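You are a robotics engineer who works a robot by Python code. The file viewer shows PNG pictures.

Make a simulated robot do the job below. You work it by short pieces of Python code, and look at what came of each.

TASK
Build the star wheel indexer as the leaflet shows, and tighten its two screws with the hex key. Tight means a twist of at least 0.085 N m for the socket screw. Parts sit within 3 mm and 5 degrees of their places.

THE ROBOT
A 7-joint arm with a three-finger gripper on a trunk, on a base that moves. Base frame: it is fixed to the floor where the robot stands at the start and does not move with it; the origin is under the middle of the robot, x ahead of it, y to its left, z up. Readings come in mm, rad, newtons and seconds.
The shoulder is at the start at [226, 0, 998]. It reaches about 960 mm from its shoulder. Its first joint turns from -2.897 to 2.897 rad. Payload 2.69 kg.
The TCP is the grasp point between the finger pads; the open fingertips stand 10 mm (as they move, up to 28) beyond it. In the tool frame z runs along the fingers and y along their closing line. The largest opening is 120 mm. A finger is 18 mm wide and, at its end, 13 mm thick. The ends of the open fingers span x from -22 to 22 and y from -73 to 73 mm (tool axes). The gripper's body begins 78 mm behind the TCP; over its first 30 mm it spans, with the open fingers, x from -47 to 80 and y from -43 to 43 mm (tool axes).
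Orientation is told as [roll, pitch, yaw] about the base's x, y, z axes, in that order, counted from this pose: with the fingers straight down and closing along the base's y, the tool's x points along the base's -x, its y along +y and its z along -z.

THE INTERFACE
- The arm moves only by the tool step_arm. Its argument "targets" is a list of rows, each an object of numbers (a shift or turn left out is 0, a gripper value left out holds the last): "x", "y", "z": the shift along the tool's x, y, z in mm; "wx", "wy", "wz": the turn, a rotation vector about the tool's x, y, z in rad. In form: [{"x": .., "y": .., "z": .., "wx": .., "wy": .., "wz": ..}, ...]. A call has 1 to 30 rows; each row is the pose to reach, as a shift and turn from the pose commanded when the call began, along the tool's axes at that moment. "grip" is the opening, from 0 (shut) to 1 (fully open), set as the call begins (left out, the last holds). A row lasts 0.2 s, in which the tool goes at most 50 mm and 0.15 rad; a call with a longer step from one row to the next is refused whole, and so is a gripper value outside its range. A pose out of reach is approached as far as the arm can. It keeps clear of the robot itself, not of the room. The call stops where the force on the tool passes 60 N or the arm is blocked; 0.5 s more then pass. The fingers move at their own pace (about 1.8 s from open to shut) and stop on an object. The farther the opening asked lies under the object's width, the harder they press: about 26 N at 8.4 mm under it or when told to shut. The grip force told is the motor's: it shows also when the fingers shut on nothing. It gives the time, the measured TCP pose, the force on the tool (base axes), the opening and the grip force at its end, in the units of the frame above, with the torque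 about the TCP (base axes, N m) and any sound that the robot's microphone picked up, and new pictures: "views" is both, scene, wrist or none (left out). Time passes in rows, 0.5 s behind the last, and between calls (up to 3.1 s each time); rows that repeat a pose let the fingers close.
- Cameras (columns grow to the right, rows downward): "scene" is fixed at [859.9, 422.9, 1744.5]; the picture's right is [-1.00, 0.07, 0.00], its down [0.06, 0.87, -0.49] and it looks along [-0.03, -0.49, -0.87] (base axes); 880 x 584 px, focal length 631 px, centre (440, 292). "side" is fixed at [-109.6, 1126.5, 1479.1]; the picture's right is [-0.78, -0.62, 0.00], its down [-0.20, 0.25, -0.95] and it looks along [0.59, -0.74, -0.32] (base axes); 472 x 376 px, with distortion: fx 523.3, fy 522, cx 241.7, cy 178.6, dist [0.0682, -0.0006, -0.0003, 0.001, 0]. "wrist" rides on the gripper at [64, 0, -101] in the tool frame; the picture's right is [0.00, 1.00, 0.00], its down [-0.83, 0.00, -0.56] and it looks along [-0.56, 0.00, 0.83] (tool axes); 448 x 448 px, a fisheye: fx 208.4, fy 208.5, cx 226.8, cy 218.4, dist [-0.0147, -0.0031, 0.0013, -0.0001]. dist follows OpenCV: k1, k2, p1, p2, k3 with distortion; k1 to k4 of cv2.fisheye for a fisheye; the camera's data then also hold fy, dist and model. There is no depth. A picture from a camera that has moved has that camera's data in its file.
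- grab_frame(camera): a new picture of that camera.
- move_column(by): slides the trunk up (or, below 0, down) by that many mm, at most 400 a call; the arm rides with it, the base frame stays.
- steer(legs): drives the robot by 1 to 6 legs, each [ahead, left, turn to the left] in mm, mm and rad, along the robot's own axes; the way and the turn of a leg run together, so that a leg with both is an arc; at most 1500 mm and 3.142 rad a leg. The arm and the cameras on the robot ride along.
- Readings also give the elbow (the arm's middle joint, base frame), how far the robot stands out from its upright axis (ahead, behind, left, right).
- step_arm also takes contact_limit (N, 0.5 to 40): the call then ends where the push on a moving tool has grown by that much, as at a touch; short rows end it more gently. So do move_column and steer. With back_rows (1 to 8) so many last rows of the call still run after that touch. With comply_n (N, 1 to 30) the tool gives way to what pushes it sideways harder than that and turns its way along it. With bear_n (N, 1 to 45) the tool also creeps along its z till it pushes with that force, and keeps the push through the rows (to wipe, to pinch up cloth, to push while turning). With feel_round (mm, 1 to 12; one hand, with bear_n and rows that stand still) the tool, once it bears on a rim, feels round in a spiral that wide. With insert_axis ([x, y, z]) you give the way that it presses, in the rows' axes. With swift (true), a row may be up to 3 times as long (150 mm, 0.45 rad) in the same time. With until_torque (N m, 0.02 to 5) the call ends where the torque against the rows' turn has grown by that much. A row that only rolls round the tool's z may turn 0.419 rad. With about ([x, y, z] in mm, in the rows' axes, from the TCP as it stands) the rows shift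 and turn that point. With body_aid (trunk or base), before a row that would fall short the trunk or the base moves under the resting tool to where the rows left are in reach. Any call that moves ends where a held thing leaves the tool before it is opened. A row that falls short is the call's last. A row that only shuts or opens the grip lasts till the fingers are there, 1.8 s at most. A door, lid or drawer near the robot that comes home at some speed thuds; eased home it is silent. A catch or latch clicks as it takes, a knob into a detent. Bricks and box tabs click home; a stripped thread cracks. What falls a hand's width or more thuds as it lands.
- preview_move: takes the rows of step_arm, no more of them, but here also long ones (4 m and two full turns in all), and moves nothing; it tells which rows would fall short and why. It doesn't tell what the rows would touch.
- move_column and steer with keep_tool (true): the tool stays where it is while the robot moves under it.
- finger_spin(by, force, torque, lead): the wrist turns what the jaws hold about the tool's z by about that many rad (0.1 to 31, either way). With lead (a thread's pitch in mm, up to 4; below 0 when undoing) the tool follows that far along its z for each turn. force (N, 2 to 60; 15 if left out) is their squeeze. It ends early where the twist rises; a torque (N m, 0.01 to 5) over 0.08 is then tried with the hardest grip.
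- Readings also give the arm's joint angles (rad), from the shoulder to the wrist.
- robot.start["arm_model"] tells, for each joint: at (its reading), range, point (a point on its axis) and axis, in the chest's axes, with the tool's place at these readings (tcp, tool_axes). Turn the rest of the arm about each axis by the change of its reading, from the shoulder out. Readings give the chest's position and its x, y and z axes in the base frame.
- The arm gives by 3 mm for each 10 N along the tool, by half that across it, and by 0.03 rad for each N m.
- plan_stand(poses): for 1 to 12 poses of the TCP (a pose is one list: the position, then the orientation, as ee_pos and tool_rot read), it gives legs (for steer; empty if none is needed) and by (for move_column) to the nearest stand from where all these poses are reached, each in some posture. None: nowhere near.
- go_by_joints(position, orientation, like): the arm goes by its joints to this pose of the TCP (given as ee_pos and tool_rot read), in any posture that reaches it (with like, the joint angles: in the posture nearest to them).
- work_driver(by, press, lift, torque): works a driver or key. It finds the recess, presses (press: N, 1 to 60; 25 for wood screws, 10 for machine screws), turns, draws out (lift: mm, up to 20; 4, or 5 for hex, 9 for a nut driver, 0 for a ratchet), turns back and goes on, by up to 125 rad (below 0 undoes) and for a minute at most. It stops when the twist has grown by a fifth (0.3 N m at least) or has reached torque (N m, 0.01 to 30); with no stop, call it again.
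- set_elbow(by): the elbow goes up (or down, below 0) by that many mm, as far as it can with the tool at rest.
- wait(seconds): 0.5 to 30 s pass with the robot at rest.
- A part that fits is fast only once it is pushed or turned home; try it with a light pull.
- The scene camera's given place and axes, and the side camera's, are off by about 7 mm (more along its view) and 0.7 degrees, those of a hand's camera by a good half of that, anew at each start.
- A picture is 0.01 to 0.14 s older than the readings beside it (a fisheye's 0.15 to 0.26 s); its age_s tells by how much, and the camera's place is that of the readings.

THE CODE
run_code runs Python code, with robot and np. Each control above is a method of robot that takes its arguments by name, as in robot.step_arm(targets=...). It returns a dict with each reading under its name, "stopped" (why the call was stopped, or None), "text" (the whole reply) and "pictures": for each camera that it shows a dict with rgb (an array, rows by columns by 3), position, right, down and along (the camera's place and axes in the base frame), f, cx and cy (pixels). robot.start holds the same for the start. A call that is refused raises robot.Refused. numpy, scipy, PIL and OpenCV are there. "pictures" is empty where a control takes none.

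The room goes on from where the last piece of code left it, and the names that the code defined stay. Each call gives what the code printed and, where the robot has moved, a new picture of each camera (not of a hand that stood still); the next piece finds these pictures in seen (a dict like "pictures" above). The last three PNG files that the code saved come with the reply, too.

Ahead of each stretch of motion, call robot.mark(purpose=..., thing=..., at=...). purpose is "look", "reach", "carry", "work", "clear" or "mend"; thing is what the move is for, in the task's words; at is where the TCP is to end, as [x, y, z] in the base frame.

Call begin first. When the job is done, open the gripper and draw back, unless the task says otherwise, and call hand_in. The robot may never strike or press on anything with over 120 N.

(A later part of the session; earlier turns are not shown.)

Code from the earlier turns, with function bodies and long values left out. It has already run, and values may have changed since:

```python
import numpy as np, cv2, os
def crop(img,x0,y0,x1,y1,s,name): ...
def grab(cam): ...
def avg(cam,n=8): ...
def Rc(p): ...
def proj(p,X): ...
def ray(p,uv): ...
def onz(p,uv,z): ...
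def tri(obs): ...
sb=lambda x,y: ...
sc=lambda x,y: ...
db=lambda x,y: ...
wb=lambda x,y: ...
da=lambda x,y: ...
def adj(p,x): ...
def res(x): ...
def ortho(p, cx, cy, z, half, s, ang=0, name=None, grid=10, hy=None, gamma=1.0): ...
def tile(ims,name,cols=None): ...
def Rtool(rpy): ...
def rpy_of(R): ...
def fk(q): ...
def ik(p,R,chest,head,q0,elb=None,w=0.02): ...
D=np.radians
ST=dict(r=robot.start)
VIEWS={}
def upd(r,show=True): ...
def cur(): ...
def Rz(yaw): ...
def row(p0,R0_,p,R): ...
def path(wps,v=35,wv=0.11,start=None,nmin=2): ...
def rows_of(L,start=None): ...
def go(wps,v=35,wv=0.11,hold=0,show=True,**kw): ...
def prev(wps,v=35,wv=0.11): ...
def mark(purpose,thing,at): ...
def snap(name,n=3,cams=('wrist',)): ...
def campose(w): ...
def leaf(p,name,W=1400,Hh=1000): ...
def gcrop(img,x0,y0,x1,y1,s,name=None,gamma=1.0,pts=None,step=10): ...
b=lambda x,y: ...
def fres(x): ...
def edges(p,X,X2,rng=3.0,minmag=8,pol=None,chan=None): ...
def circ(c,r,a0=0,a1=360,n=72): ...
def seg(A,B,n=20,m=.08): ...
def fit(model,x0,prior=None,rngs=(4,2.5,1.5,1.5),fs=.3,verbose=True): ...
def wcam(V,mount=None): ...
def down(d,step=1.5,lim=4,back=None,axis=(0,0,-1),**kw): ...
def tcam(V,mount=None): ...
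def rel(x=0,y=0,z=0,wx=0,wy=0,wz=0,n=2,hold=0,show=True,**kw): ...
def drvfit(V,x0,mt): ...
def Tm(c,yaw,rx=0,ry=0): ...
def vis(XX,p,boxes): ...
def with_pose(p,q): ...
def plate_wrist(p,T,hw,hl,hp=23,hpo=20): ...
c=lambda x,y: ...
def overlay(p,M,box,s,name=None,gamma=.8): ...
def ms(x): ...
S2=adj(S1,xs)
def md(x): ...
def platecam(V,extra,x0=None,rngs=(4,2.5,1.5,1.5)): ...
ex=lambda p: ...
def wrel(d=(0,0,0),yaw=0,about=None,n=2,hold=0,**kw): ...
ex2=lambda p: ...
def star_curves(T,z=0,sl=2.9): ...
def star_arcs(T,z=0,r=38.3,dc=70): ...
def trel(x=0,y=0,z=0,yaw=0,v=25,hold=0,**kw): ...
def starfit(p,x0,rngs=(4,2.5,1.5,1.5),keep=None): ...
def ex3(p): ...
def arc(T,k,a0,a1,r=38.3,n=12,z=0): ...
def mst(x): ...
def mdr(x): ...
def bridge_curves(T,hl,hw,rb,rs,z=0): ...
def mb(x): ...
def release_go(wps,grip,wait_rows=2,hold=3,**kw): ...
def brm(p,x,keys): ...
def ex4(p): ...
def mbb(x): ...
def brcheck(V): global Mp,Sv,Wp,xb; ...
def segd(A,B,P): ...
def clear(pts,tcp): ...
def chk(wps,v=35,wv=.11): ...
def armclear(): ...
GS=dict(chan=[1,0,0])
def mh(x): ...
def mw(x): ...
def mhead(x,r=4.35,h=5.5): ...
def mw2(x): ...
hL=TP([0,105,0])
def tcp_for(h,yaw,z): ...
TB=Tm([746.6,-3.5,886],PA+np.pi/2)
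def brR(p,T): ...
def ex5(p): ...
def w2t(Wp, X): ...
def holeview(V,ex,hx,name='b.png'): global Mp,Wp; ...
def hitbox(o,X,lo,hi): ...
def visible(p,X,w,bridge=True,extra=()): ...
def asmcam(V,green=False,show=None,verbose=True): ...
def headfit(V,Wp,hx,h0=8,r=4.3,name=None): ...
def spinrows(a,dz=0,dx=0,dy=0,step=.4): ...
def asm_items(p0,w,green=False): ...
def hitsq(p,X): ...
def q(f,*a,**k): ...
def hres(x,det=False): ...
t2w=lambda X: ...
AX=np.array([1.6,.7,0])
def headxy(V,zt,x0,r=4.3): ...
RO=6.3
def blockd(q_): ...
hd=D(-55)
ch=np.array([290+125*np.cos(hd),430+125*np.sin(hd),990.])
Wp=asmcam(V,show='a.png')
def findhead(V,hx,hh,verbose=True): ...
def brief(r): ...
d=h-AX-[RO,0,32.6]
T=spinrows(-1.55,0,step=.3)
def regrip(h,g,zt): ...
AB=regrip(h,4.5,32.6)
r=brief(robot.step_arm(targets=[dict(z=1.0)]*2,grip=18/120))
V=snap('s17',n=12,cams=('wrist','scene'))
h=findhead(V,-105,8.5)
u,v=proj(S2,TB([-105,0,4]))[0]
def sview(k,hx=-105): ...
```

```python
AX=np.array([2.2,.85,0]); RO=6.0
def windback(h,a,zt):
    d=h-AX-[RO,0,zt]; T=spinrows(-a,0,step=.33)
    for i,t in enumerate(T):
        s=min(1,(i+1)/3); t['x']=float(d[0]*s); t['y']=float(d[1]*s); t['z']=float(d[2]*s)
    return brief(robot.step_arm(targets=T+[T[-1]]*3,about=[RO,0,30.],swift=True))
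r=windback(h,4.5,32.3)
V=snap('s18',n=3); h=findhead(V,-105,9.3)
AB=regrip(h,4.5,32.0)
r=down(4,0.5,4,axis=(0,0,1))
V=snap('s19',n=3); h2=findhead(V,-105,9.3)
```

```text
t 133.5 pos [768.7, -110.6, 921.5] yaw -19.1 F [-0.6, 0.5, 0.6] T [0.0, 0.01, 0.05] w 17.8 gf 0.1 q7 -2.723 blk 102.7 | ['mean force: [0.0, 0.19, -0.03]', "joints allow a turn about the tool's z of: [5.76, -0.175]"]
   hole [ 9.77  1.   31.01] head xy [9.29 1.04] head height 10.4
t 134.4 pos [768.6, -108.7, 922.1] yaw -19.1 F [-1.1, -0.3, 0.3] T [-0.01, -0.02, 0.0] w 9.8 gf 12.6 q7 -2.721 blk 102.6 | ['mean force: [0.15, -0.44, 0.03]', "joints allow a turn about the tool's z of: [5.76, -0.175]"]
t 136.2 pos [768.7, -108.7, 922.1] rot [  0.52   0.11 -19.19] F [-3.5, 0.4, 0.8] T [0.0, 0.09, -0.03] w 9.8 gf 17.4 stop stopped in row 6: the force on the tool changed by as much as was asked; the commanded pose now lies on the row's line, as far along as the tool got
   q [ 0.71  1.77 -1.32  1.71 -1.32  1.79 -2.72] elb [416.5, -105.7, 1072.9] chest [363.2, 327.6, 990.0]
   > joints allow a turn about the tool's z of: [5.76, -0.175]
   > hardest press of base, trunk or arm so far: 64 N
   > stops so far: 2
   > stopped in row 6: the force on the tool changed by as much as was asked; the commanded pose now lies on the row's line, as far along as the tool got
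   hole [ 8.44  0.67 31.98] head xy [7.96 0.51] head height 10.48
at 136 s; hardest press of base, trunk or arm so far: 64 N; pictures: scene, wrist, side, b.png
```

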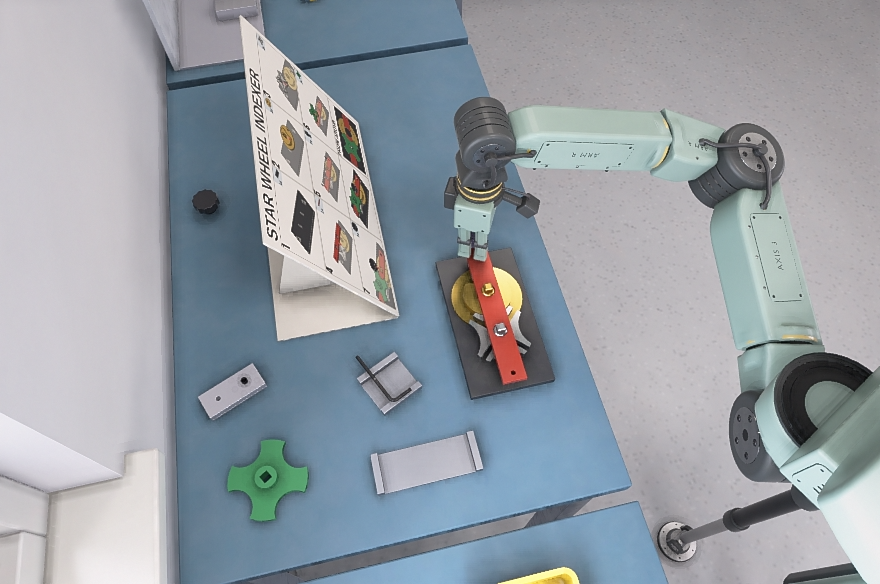

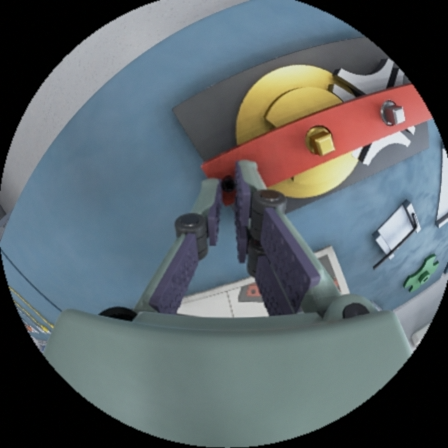

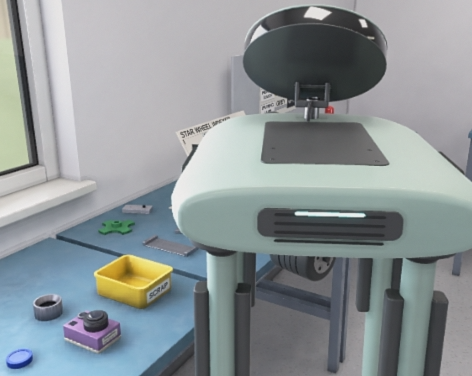

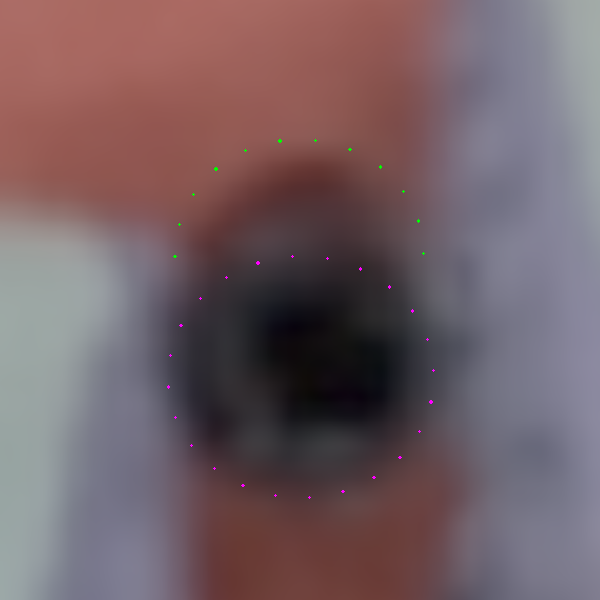

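```python
def stroke(AB,n=30,lim=0.07,bear=2):
    return brief(robot.step_arm(targets=[dict(wz=0.15*(i+1)) for i in range(n)],about=AB,bear_n=bear,until_torque=lim))
HH=dict(v=9.0); NS=dict(i=20)
def cycle(hx,g=5.5,zt=31.8):
    """open, wind back, regrip"""
    q7=ST['r']['joint angles'][6]
    brief(robot.step_arm(targets=[dict(z=0.0)],grip=17/120))
    V=snap('s%d'%NS['i'],n=3,cams=('wrist','scene')); NS['i']+=1; h=findhead(V,hx,HH['v']-1.5)
    windback(h,min(4.5,q7+2.8),zt+.4)
    V=snap('s%d'%NS['i'],n=3); NS['i']+=1; h=findhead(V,hx,HH['v']+1)
    return regrip(h,g,zt)
r=stroke(AB)
for k in range(2):
    if r['stopped']: break
    HH['v']-=.6; AB=cycle(-105); r=stroke(AB)
```

```text
t 142.7 pos [763.1, -101.7, 922.3] yaw 82.7 F [1.1, -4.5, 1.7] T [-0.09, -0.03, 0.0] w 9.1 gf 15.2 q7 1.641 blk 69.9 | ["joints allow a turn about the tool's z of: [1.222, -4.712]"]
t 143.6 pos [763.1, -101.6, 922.3] yaw 82.4 F [-0.1, 0.1, 0.1] T [0.0, 0.0, -0.06] w 17.1 gf 0.1 q7 1.642 blk 69.9 | ['mean force: [0.42, -0.22, 0.24]', "joints allow a turn about the tool's z of: [1.222, -4.712]"]
   hole [ 8.03  1.41 31.89] head xy [8.37 0.86] head height 6.01
t 147.3 pos [769.2, -108.8, 922.4] yaw -22.4 F [0.5, 0.4, 0.0] T [0.01, 0.04, 0.04] w 17.1 gf 0.1 q7 -2.669 blk 99.7 | ['mean force: [0.22, -0.33, -0.11]', "joints allow a turn about the tool's z of: [5.76, -0.349]"]
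   hole [ 8.27 -0.69 32.12] head xy [ 8.22 -0.65] head height 9.67
t 148.0 pos [769.1, -110.9, 920.4] yaw -22.4 F [1.1, 2.7, 0.2] T [0.06, -0.03, 0.0] w 9.7 gf 11.6 q7 -2.672 blk 99.7 | ['mean force: [1.45, 1.48, 0.33]', "joints allow a turn about the tool's z of: [5.76, -0.349]"]
t 154.5 pos [766.1, -102.7, 920.9] yaw 79.6 F [4.3, 0.9, 2.5] T [0.0, -0.09, 0.04] w 8.9 gf 10.1 q7 1.689 blk 70.0 | ["joints allow a turn about the tool's z of: [1.222, -4.887]"]
t 155.5 pos [766.0, -102.9, 920.9] yaw 79.6 F [-0.1, -0.6, -0.2] T [0.07, -0.02, 0.02] w 17.3 gf 0.1 q7 1.691 blk 70.0 | ['mean force: [0.49, 0.19, 0.45]', "joints allow a turn about the tool's z of: [1.222, -4.887]"]
   hole [ 6.71  1.43 31.11] head xy [7.33 0.48] head height 4.61
t 159.2 pos [767.4, -108.4, 920.2] yaw -23.0 F [0.2, 0.9, -0.3] T [0.0, 0.03, -0.01] w 17.3 gf 0.0 q7 -2.66 blk 99.6 | ['mean force: [-0.15, -0.06, -0.31]', "joints allow a turn about the tool's z of: [5.76, -0.349]"]
   hole [ 7.36 -0.   29.97] head xy [ 7.19 -0.11] head height 9.26
t 159.9 pos [767.5, -109.6, 921.9] yaw -23.0 F [0.1, -0.3, 0.6] T [0.05, 0.0, -0.01] w 9.5 gf 11.3 q7 -2.663 blk 99.5 | ['mean force: [0.06, 0.26, -0.25]', "joints allow a turn about the tool's z of: [5.76, -0.349]"]
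t 166.5 pos [764.1, -102.9, 920.5] yaw 78.8 F [0.0, 0.1, 0.4] T [0.0, -0.03, -0.05] w 8.8 gf 9.3 q7 1.703 blk 70.0 | ["joints allow a turn about the tool's z of: [1.222, -4.887]"]
at 167 s; hardest press of base, trunk or arm so far: 64 N; pictures: scene, wrist, side, b.png
```

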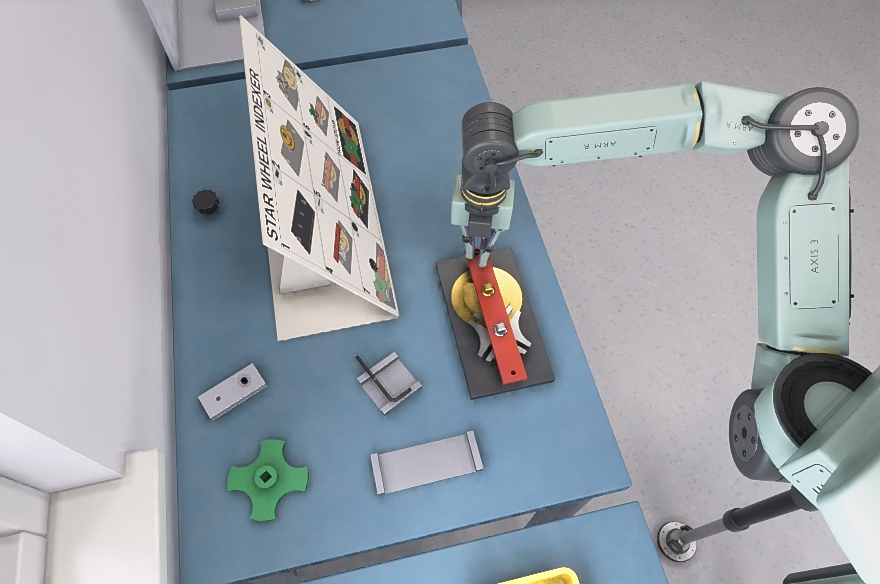

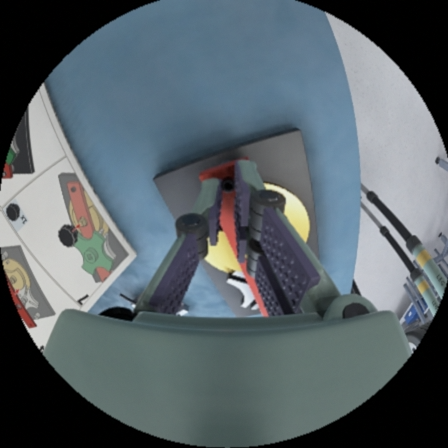

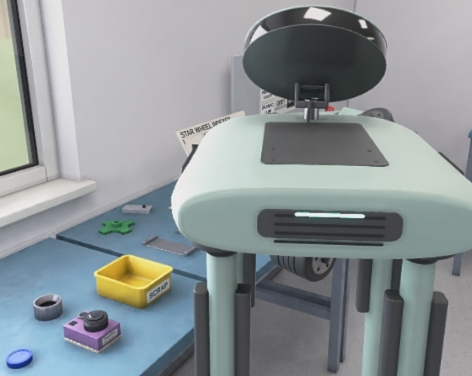

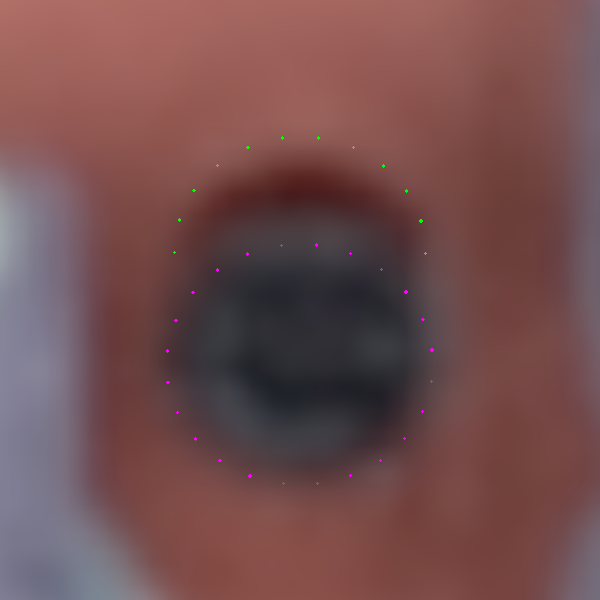

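```python
HH['v']=6.4
for k in range(3):
    AB=cycle(-105,g=6.3,zt=31.2); r=stroke(AB,lim=.06,bear=1.5); HH['v']-=.5
    if r['stopped']: break
V=snap('sR_end',n=3,cams=('wrist','scene')); h=findhead(V,-105,4)
```

```text
t 167.2 pos [763.1, -103.3, 920.1] yaw 79.2 F [-0.6, -0.1, 0.9] T [-0.02, 0.02, -0.01] w 17.5 gf 0.0 q7 1.709 blk 71.6 | ['mean force: [0.61, 0.43, 0.42]', "joints allow a turn about the tool's z of: [1.222, -4.887]"]
   hole [ 6.14 -0.09 29.47] head xy [ 5.93 -0.97] head height 4.82
t 170.8 pos [769.4, -109.2, 921.5] yaw -22.8 F [0.5, 0.3, 0.3] T [0.05, -0.02, -0.02] w 17.5 gf 0.0 q7 -2.656 blk 101.8 | ['mean force: [-0.51, 0.33, 0.4]', "joints allow a turn about the tool's z of: [5.76, -0.349]"]
   hole [ 9.52 -0.3  31.56] head xy [ 9.15 -0.34] head height 8.21
t 171.6 pos [770.3, -110.3, 921.5] yaw -23.1 F [-1.1, 0.7, 0.4] T [-0.01, -0.01, 0.0] w 9.8 gf 13.1 q7 -2.658 blk 101.8 | ['mean force: [-1.06, 0.09, -0.08]', "joints allow a turn about the tool's z of: [5.76, -0.349]"]
t 177.8 pos [758.9, -100.9, 919.7] yaw 122.2 F [0.1, 0.1, -0.5] T [-0.03, -0.05, -0.01] w 8.8 gf 14.8 q7 0.953 blk 70.1 | ["joints allow a turn about the tool's z of: [1.92, -4.014]", 'stopped in row 26: the torque grew by the amount asked; the commanded pose is now the measured one']
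   hole [ 8.47  0.92 31.38] head xy [8.32 0.65] head height 4.15
at 178 s; hardest press of base, trunk or arm so far: 64 N; pictures: scene, wrist, side, b.png
```

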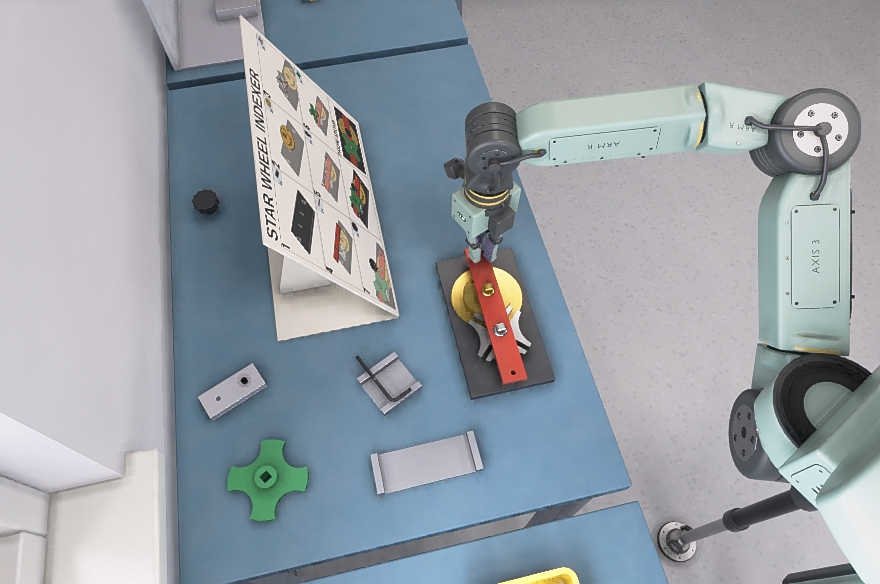

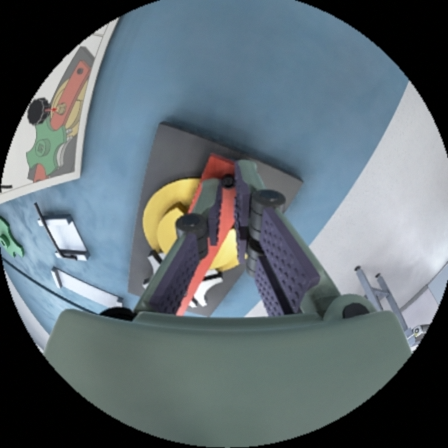

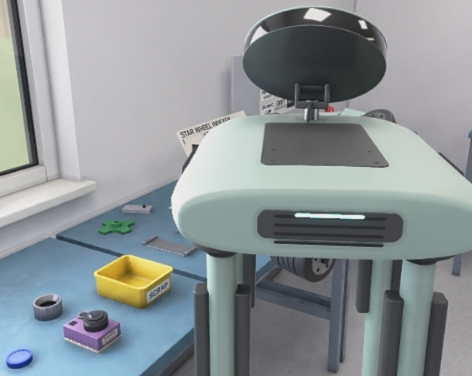

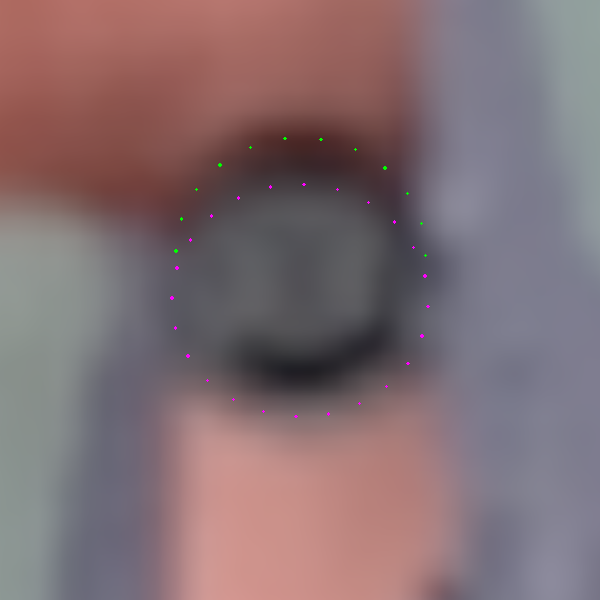

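```python
r=brief(robot.step_arm(targets=[dict(wz=0.025*(i+1)) for i in range(20)],about=[6.2,0,30.],until_torque=0.05))
def meanT(n=6,sec=.5):
    R_=[robot.wait(seconds=sec) for _ in range(n)]; ST['r']=R_[-1]
    T_=np.array([x['ft_torque'] for x in R_]); F_=np.array([x['force'] for x in R_]); print('T mean',T_.mean(0).round(3).tolist(),'sd',T_.std(0).round(3).tolist(),'F',F_.mean(0)); return T_.mean(0),F_.mean(0)
print(r['text'])
```

```text
t 178.6 pos [758.9, -100.7, 919.7] yaw 121.1 F [0.6, 0.6, 0.2] T [0.0, -0.02, -0.01] w 8.8 gf 14.7 q7 0.972 blk 70.4 | ["joints allow a turn about the tool's z of: [1.92, -4.014]", 'stopped in row 3: the torque grew by the amount asked; the commanded pose is now the measured one']
time_s: 178.6
ee_pos: [758.9, -100.7, 919.7]
tool_rot: [-0.008, -0.004, 2.113]
force: [0.6, 0.6, 0.2]
ft_torque: [0.0, -0.02, -0.01]
width: 8.8
gripper_force: 14.7
joint angles: [0.78, 2.166, -1.621, 1.752, -0.981, 1.424, 0.972]
elbow: [403.6, -56.0, 1189.1]
joints allow a turn about the tool's z of: [1.92, -4.014]
trunk travel left (down, up): [-565.0, 48.0]
robot x, y, heading: [290.5, 433.1, -0.969]
stands out: [793.0, 306.0, 306.0, 306.0]
chest position: [363.1, 327.2, 988.2]
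chest axes: [[0.5665, -0.8241, 0.0], [0.8241, 0.5665, 0.0], [0.0, 0.0, 1.0]]
hardest press of base, trunk or arm so far: 64 N
stops so far: 2
stopped in row 3: the torque grew by the amount asked; the commanded pose is now the measured one
at 179 s; hardest press of base, trunk or arm so far: 64 N; pictures: scene, wrist, side
```

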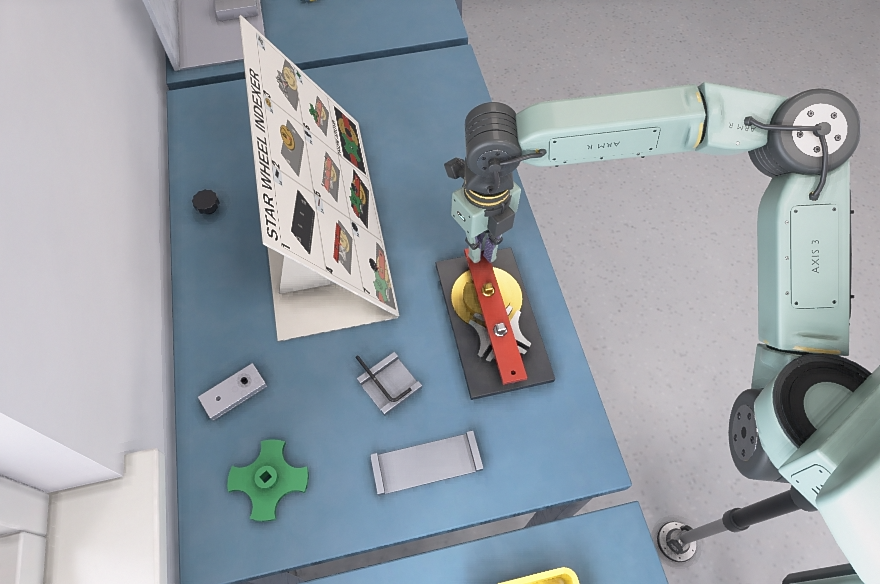

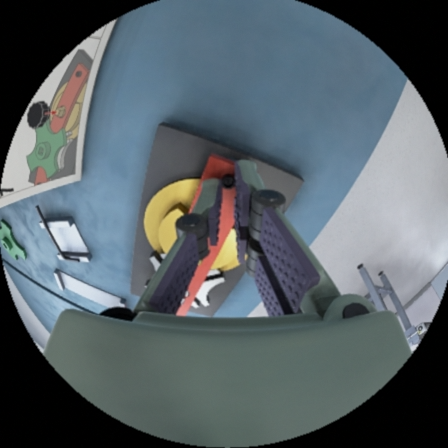

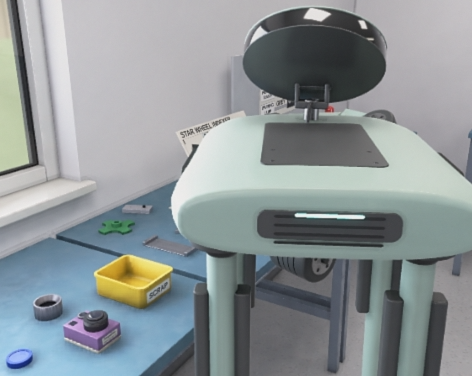

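```python
r=brief(robot.step_arm(targets=[dict(wz=-0.07*(i+1)) for i in range(5)]+[dict(wz=-.35)]*2,about=[6.2,0,30.]))
YAW_R=np.degrees(r['tool_rot'][2]); print(YAW_R)
mark('clear','first screw',[770,-90,960])
r=brief(robot.step_arm(targets=[dict(z=0.0)],grip=18/120))
V=snap('sR_done',n=8,cams=('wrist','scene')); h=findhead(V,-105,4)
gcrop(V['wrist']['rgb'],213,166,243,196,24,'a.png',.5)
hd=D(-35); ch=np.array([290+125*np.cos(hd),433+125*np.sin(hd),990.]); print(ch[:2]+100*np.array([np.cos(hd),np.sin(hd)]))
for el in(1060,1120,1180):
    v=[1129,72,893,-58]; q_,e,pts=ik(v[:3],Rz(v[3]),ch,hd,np.array([1.,1.85,-1.3,1.8,-1.2,1.7,-1.3]),elb=el-990,w=.001); print('  ',round(e,1),q_,pts[3],clear(pts,v[:3]),blockd(q_))
```

```text
t 180.1 pos [758.0, -103.5, 919.8] yaw 141.4 F [-1.3, -0.8, 0.1] T [-0.06, 0.0, 0.03] w 8.8 gf 14.4 q7 0.709 blk 84.2 | ['mean force: [-1.58, -1.04, 0.27]', "joints allow a turn about the tool's z of: [2.269, -3.84]"]
141.40598383828717
t 180.9 pos [758.3, -103.2, 919.8] yaw 141.3 F [-0.2, -0.2, -1.3] T [0.04, 0.03, 0.03] w 18.3 gf 0.0 q7 0.709 blk 84.2 | ['mean force: [-0.8, -0.45, 0.25]', "joints allow a turn about the tool's z of: [2.269, -3.84]"]
   hole [ 7.95  1.61 31.19] head xy [7.2  1.76] head height 5.37
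[474.31 303.95]
   0.0 [ 0.04  1.76 -1.52  0.61 -1.5   1.76 -2.16] [ 776.83  118.38 1060.02] [243.  82. 113.] 118.8
   0.0 [-0.08  2.01 -2.49  0.61 -0.58  1.51 -2.3 ] [ 776.59  153.09 1119.32] [285.  91. 113.] 100.1
   0.0 [-0.1   2.03 -2.57  0.61 -0.51  1.5  -2.32] [ 777.57  157.46 1122.04] [288.  92. 113.] 99.0
at 181 s; hardest press of base, trunk or arm so far: 64 N; pictures: scene, wrist, side, b.png, a.png
```

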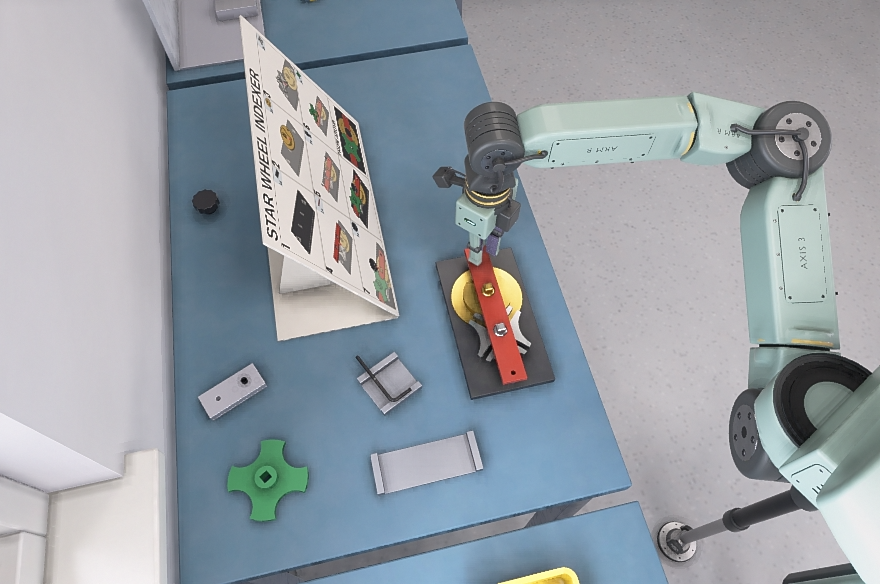

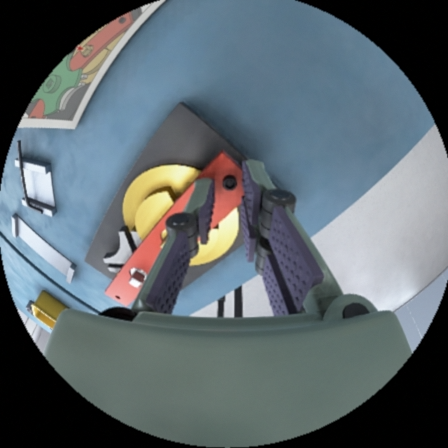

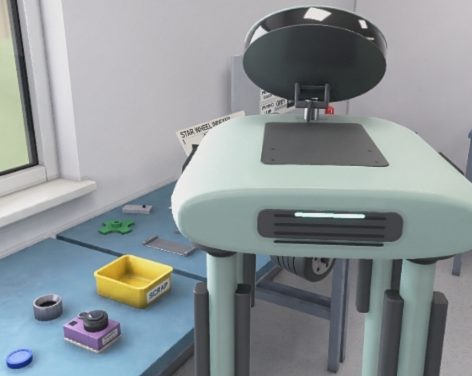

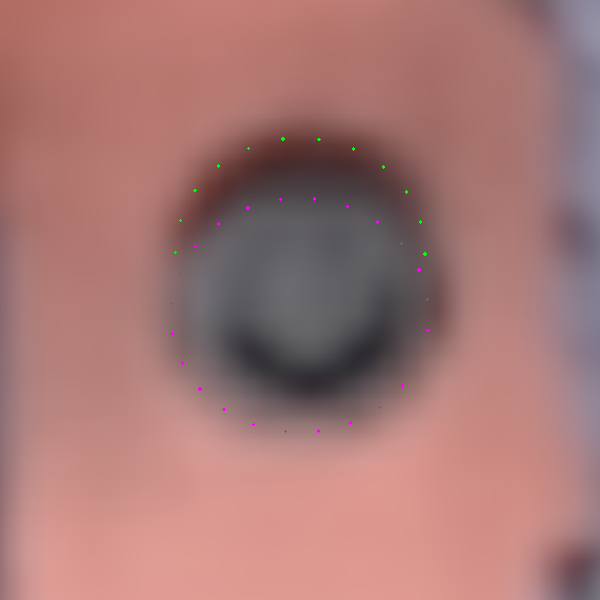

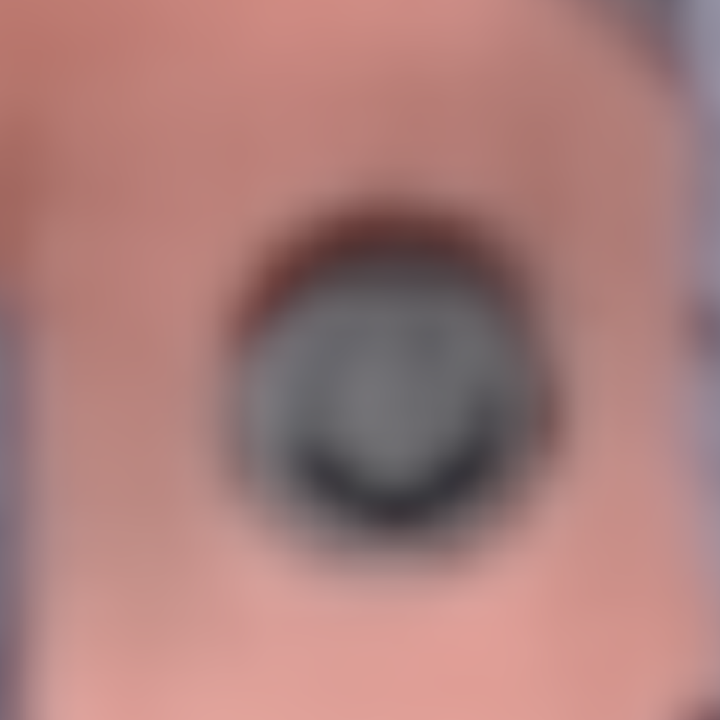

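```python
p,R=cur()
r=go([(p+[0,0,25],Rz(-215)),([775,-80,985],Rz(-160))],wv=.13)
mark('reach','second screw',[1129,73,893])
r=upd(robot.steer(legs=[[0,0,0.35]])); print(r['robot x, y, heading'])
W_=[([1050,135,965],Rz(-75)),([1129,73.5,912],Rz(-58))]
prev(W_); chk(W_)
```

```text
t 183.5 pos [775.2, -79.7, 984.9] rot [  -0.17   -0.06 -160.14] F [0.0, 0.2, 0.0] T [-0.02, 0.01, 0.0] w 18.3 gf 0.1 stop None
   q [ 0.68  1.92 -1.27  1.67 -1.18  1.81 -0.22] elb [429.6, -90.7, 1118.5] chest [363.0, 327.3, 988.0]
   > joints allow a turn about the tool's z of: [3.316, -2.793]
   > hardest press of base, trunk or arm so far: 64 N
   > stops so far: 2
t 185.2 pos [921.6, 117.3, 986.0] rot [  -0.34    0.   -140.03] F [0.0, 0.2, -0.4] T [-0.03, -0.01, 0.08] w 18.3 gf 0.2 stop None
   q [ 0.68  1.92 -1.27  1.67 -1.18  1.81 -0.22] elb [596.7, -10.8, 1123.6] chest [395.2, 357.7, 988.0]
   > hardest press of base, trunk or arm so far: 64 N
   > stops so far: 2
[294.7, 430.5, -0.619]
16 every row is in reach
[927. 122. 986.] 0.0 [ 0.66  1.91 -1.27  1.66 -1.19  1.83 -0.33] [ 607.  -11. 1118.] [382. 201. 139.]
[942. 129. 984.] 0.0 [ 0.6   1.89 -1.27  1.62 -1.22  1.84 -0.53] [ 624.   -6. 1112.] [364. 196. 141.]
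[964. 132. 981.] 0.0 [ 0.54  1.88 -1.28  1.55 -1.25  1.85 -0.75] [ 645.    2. 1106.] [343. 186. 142.]
[991. 134. 977.] 0.0 [ 0.46  1.86 -1.3   1.45 -1.3   1.86 -0.99] [ 669.   15. 1101.] [321. 173. 140.]
[1022.  135.  971.] 0.0 [ 0.37  1.85 -1.33  1.33 -1.35  1.86 -1.24] [ 694.   31. 1095.] [298. 159. 136.]
[1055.  134.  964.] 0.0 [ 0.28  1.84 -1.36  1.18 -1.39  1.86 -1.51] [ 719.   52. 1090.] [278. 146. 135.]
[1099.  101.  935.] 0.0 [ 0.16  1.8  -1.43  0.91 -1.47  1.82 -1.87] [ 750.   80. 1076.] [254. 106. 116.]
[1129.   74.  912.] 0.0 [ 0.02  1.78 -1.48  0.6  -1.52  1.79 -2.15] [ 779.  118. 1066.] [243.  86. 114.]
at 185 s; hardest press of base, trunk or arm so far: 64 N; pictures: scene, wrist, side
```

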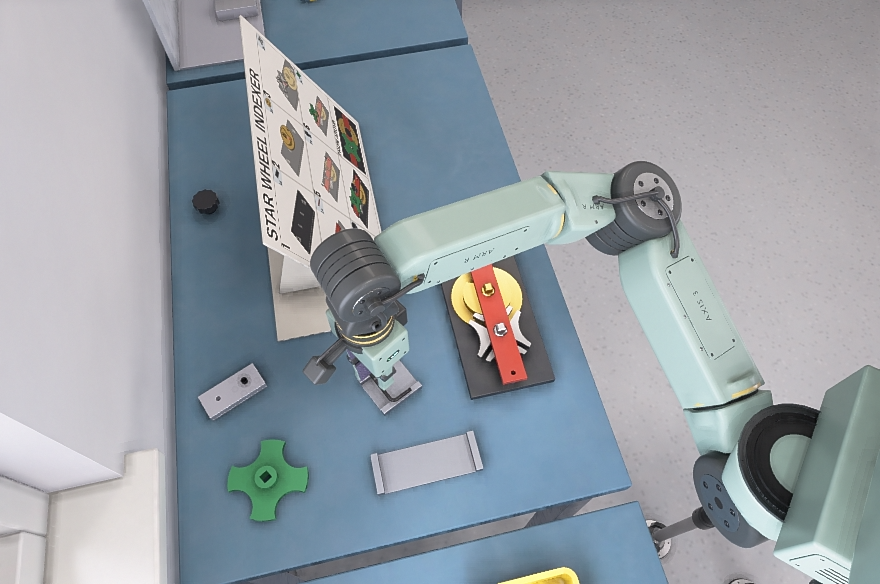

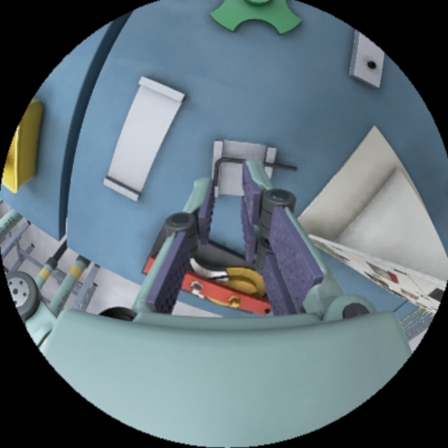

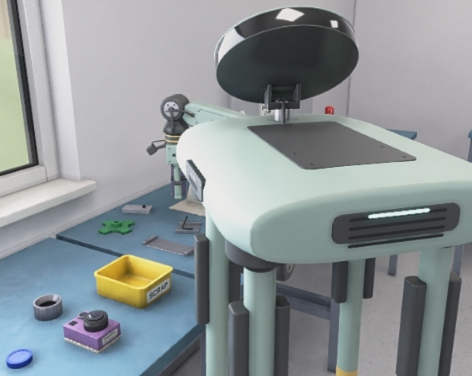

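```python
W_=[([1050,135,965],Rz(-75)),([1129.3,71.5,912],Rz(-58))]
r=go(W_,hold=3); print(armclear())
V=snap('t1',n=4,cams=('wrist','scene')); p=tcam(V)
def mw3(x):
    T=Tm(x[:3],x[3]); hl,hw=44.6,20.3; o=[(p,T(seg([hw,-hl,0],[hw,-15,0],12)),GS),(p,T(seg([hw,8,0],[hw,hl,0],12)),GS),(p,T(seg([5,-hl,0],[hw,-hl,0],5)),GS),(p,T(seg([-hw,hl,0],[hw,hl,0],10)),GS),(p,T(seg([-hw,-29,0],[-hw,-15,0],6)),GS),(p,T(seg([-hw,25,0],[-hw,hl,0],6)),GS)]
    return o+[(p,T(circ([x[4],x[5]-22.3,-6],4.5,100,260,12)),GS),(p,T(circ([x[4],x[5]-22.3,0],4.5,-80,80,12)),GS)]
x=fit(mw3,[8.2,23,49,0,0,0],prior=lambda x:x[4:]/.5,rngs=(5,3,1.5,1.2)); T=Tm(x[:3],x[3]); s_=T([x[4],x[5]-22.3,0]); print(x,s_)
overlay(p,mw3(x),(170,130,330,230),8,'a.png',.6)
```

```text
t 189.1 pos [1129.0, 71.1, 912.5] rot [ -0.11  -0.11 -58.1 ] F [-0.5, 0.5, 0.2] T [-0.03, 0.0, -0.01] w 18.3 gf 0.1 stop None
   q [ 0.01  1.79 -1.52  0.56 -1.5   1.79 -2.18] elb [782.0, 125.0, 1067.7] chest [393.6, 359.5, 986.3]
   > mean force: [0.31, -0.06, -0.41]
   > joints allow a turn about the tool's z of: [5.061, -0.698]
   > hardest press of base, trunk or arm so far: 64 N
   > stops so far: 2
[247.  86. 113.]
n 73 rms px 0.18158983853816374
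[ 8.5  22.59 48.28 -0.01  0.08  0.28] [ 8.31  0.57 48.28]
at 189 s; hardest press of base, trunk or arm so far: 64 N; pictures: scene, wrist, side, a.png
```

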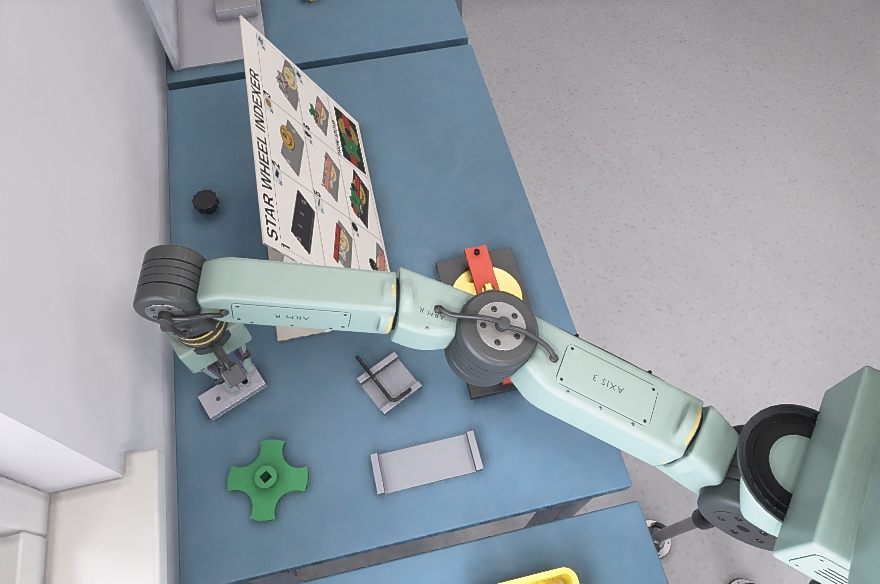

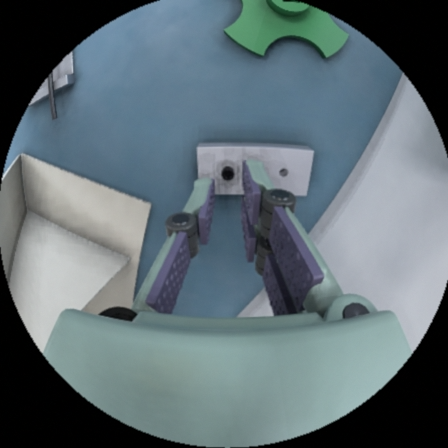

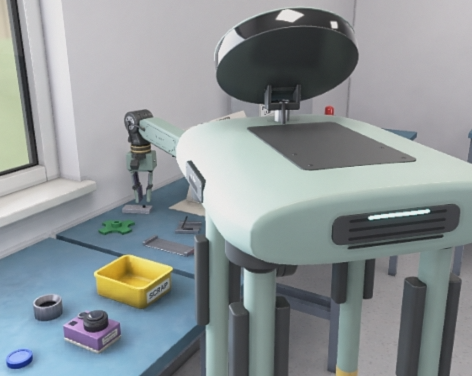

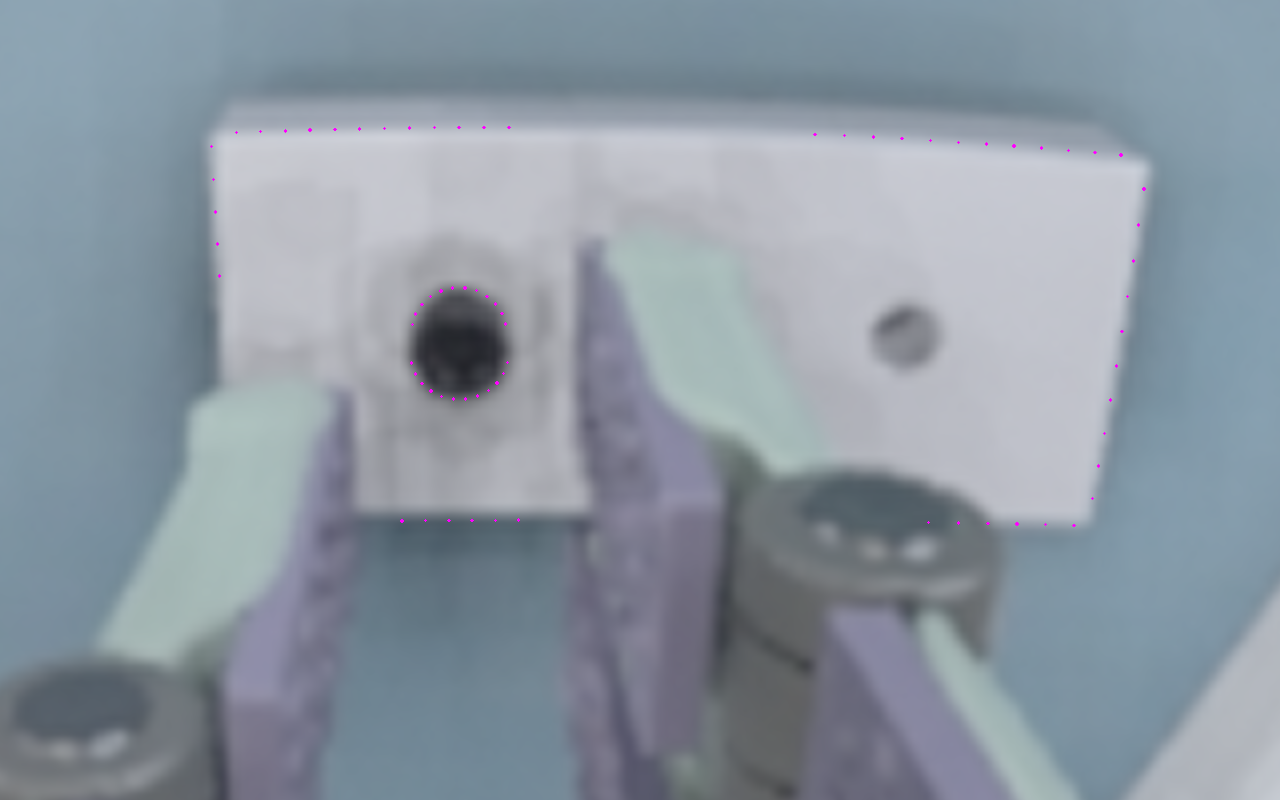

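```python
r=trel(0.1,-0.25,15,v=10)
r=down(8,0.9,3.0)
r=rel(n=1,hold=2,grip=4/120)
V=snap('t2',n=3); print(headxy(V,23.5,[8.2,.8])); gcrop(V['wrist']['rgb'],200,160,260,210,12,'b.png',.6)
assert 7.5<r['width']<10.5
p,R=cur(); mark('carry','second screw',[734,95,922])
r=go([(p+[0,0,14],R),(p+[0,2,32],R),([1050,130,965],Rz(-50)),([800,115,975],Rz(-25))])
r=upd(robot.steer(legs=[[0,0,-0.35]],keep_tool=True)); print(r['robot x, y, heading'])
```

```text
t 190.3 pos [1130.0, 72.7, 897.4] rot [ -0.23  -0.11 -58.21] F [0.5, 0.1, -0.2] T [-0.02, -0.02, 0.03] w 18.3 gf 0.0 stop None
   q [ 0.03  1.77 -1.52  0.61 -1.5   1.76 -2.15] elb [777.7, 113.2, 1055.3] chest [393.6, 359.5, 986.3]
   > joints allow a turn about the tool's z of: [5.061, -0.873]
   > hardest press of base, trunk or arm so far: 64 N
   > stops so far: 2
t 192.7 pos [1128.8, 71.4, 890.9] rot [ -0.23  -0.11 -58.21] F [0.3, 0.5, 0.2] T [-0.03, -0.01, 0.0] w 18.3 gf 0.0 stop stopped in row 9: the force on the tool changed by as much as was asked; the commanded pose now lies on the row's line, as far along as the tool got
   q [ 0.04  1.77 -1.52  0.63 -1.5   1.76 -2.14] elb [778.1, 114.4, 1058.3] chest [393.5, 359.5, 986.3]
   > joints allow a turn about the tool's z of: [5.061, -0.873]
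   > hardest press of base, trunk or arm so far: 64 N
   > stops so far: 2
   > stopped in row 9: the force on the tool changed by as much as was asked; the commanded pose now lies on the row's line, as far along as the tool got
t 193.8 pos [1129.0, 70.4, 892.5] rot [ -0.23  -0.11 -58.21] F [0.4, 0.6, -0.1] T [0.02, 0.02, 0.02] w 10.1 gf 17.2 stop None
   q [ 0.04  1.77 -1.52  0.63 -1.5   1.76 -2.14] elb [778.1, 114.4, 1058.3] chest [393.5, 359.5, 986.3]
   > mean force: [-0.04, -0.19, 0.09]
   > joints allow a turn about the tool's z of: [5.061, -0.873]
   > hardest press of base, trunk or arm so far: 64 N
   > stops so far: 2
[7.02 0.9 ]
t 197.2 pos [800.2, 116.2, 973.9] rot [  0.23  -0.34 -24.64] F [-0.2, 0.5, 0.5] T [0.03, 0.0, -0.02] w 10.1 gf 16.7 stop None
   q [ 1.01  1.87 -1.11  2.05 -1.09  1.81 -2.15] elb [489.2, -44.2, 1107.5] chest [394.8, 358.1, 985.7]
   > joints allow a turn about the tool's z of: [5.236, -0.873]
   > hardest press of base, trunk or arm so far: 64 N
   > stops so far: 2
t 200.6 pos [799.4, 113.4, 973.4] rot [  0.63   0.   -25.1 ] F [-0.6, -0.3, -0.5] T [0.02, 0.02, 0.01] w 10.1 gf 16.8 stop None
   q [ 0.47  1.97 -1.22  1.97 -1.06  1.71 -2.06] elb [497.0, -74.2, 1138.9] chest [363.1, 327.5, 987.1]
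   > hardest press of base, trunk or arm so far: 64 N
   > stops so far: 2
[293.0, 429.2, -0.966]
at 201 s; hardest press of base, trunk or arm so far: 64 N; pictures: scene, wrist, side, b.png
```

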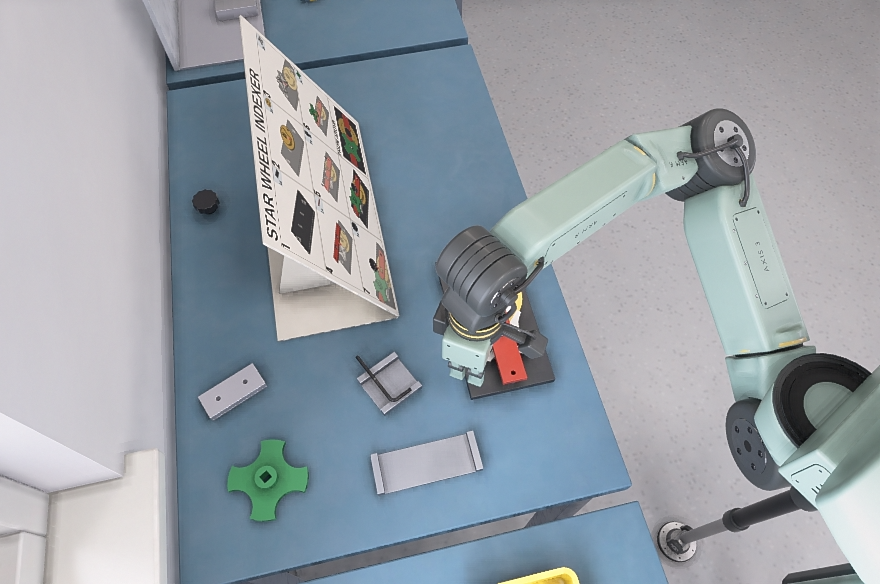

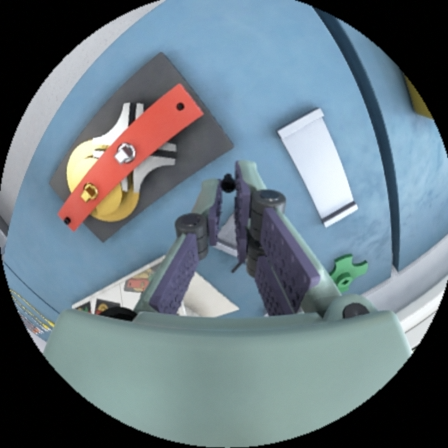

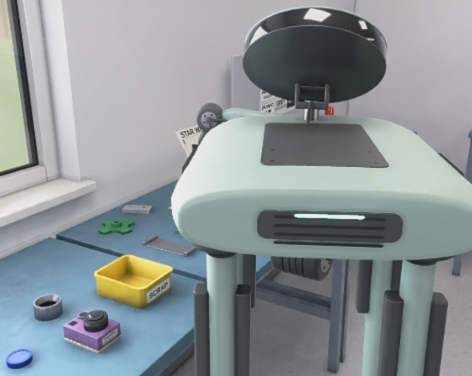

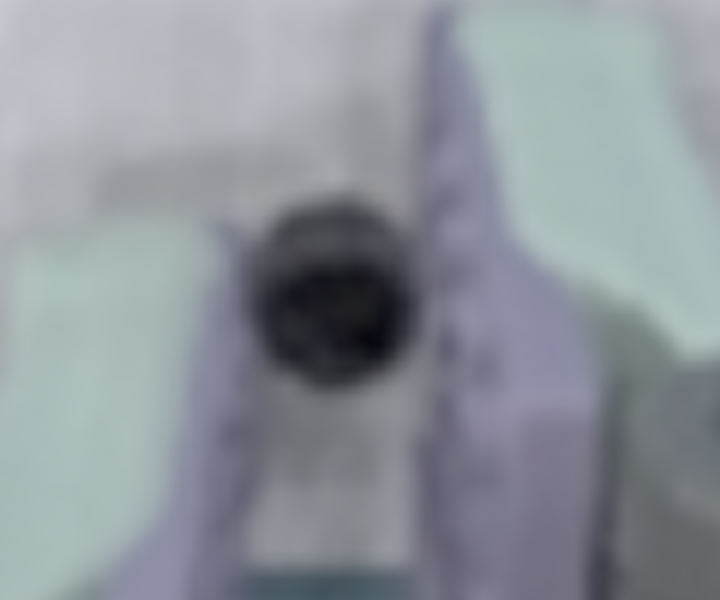

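```python
SA=np.array([5.8,0,0.]); YW=8.7
r=go([([745,100,955],Rz(0)),(tcp_for(hL+[.5,-.3,0],YW,938),Rz(YW))],hold=3)
V=snap('t3',n=4,cams=('wrist','scene')); Wp=asmcam(V,show='a.png'); h=w2t(Wp,TB([105,0,0])); print('hole',h,headxy(V,23.5,[7.7,.8]),headxy(VIEWS['s4'],23.5,[7.7,.8]))
p=tcam(V)
gcrop(V['wrist']['rgb'],208,160,248,200,24,'b.png',.6,pts=[(proj(Wp,TB(circ([105,0,0],3.4,n=24))[0]),(0,255,0)),(proj(p,circ([7.7,.8,23.5],5,n=24)[0]),(255,0,255)),(proj(p,circ([7.7,.8,42],3,-90,90,12)[0]),(255,255,0))])
```

```text
t 202.9 pos [737.5, 102.0, 936.8] rot [-0.23  0.17  8.59] F [-1.0, -0.3, -0.4] T [-0.01, 0.0, 0.02] w 10.1 gf 15.7 stop None
   q [ 0.59  1.79 -1.13  2.18 -1.13  1.79 -2.57] elb [455.4, -104.5, 1078.5] chest [363.1, 327.4, 987.1]
   > mean force: [0.39, 0.04, 0.09]
   > joints allow a turn about the tool's z of: [5.76, -0.524]
   > hardest press of base, trunk or arm so far: 64 N
   > stops so far: 2
n 186 rms px 0.11986481240690958
corr(hand axes) [-1.44  0.09  1.75] [0.15 0.14 0.01] sd [0.21 0.21 0.21]
hole [ 7.92 -0.15 48.93] [7.31 0.81] [6.95 0.8 ]
at 203 s; hardest press of base, trunk or arm so far: 64 N; pictures: scene, wrist, side, a.png, b.png
```

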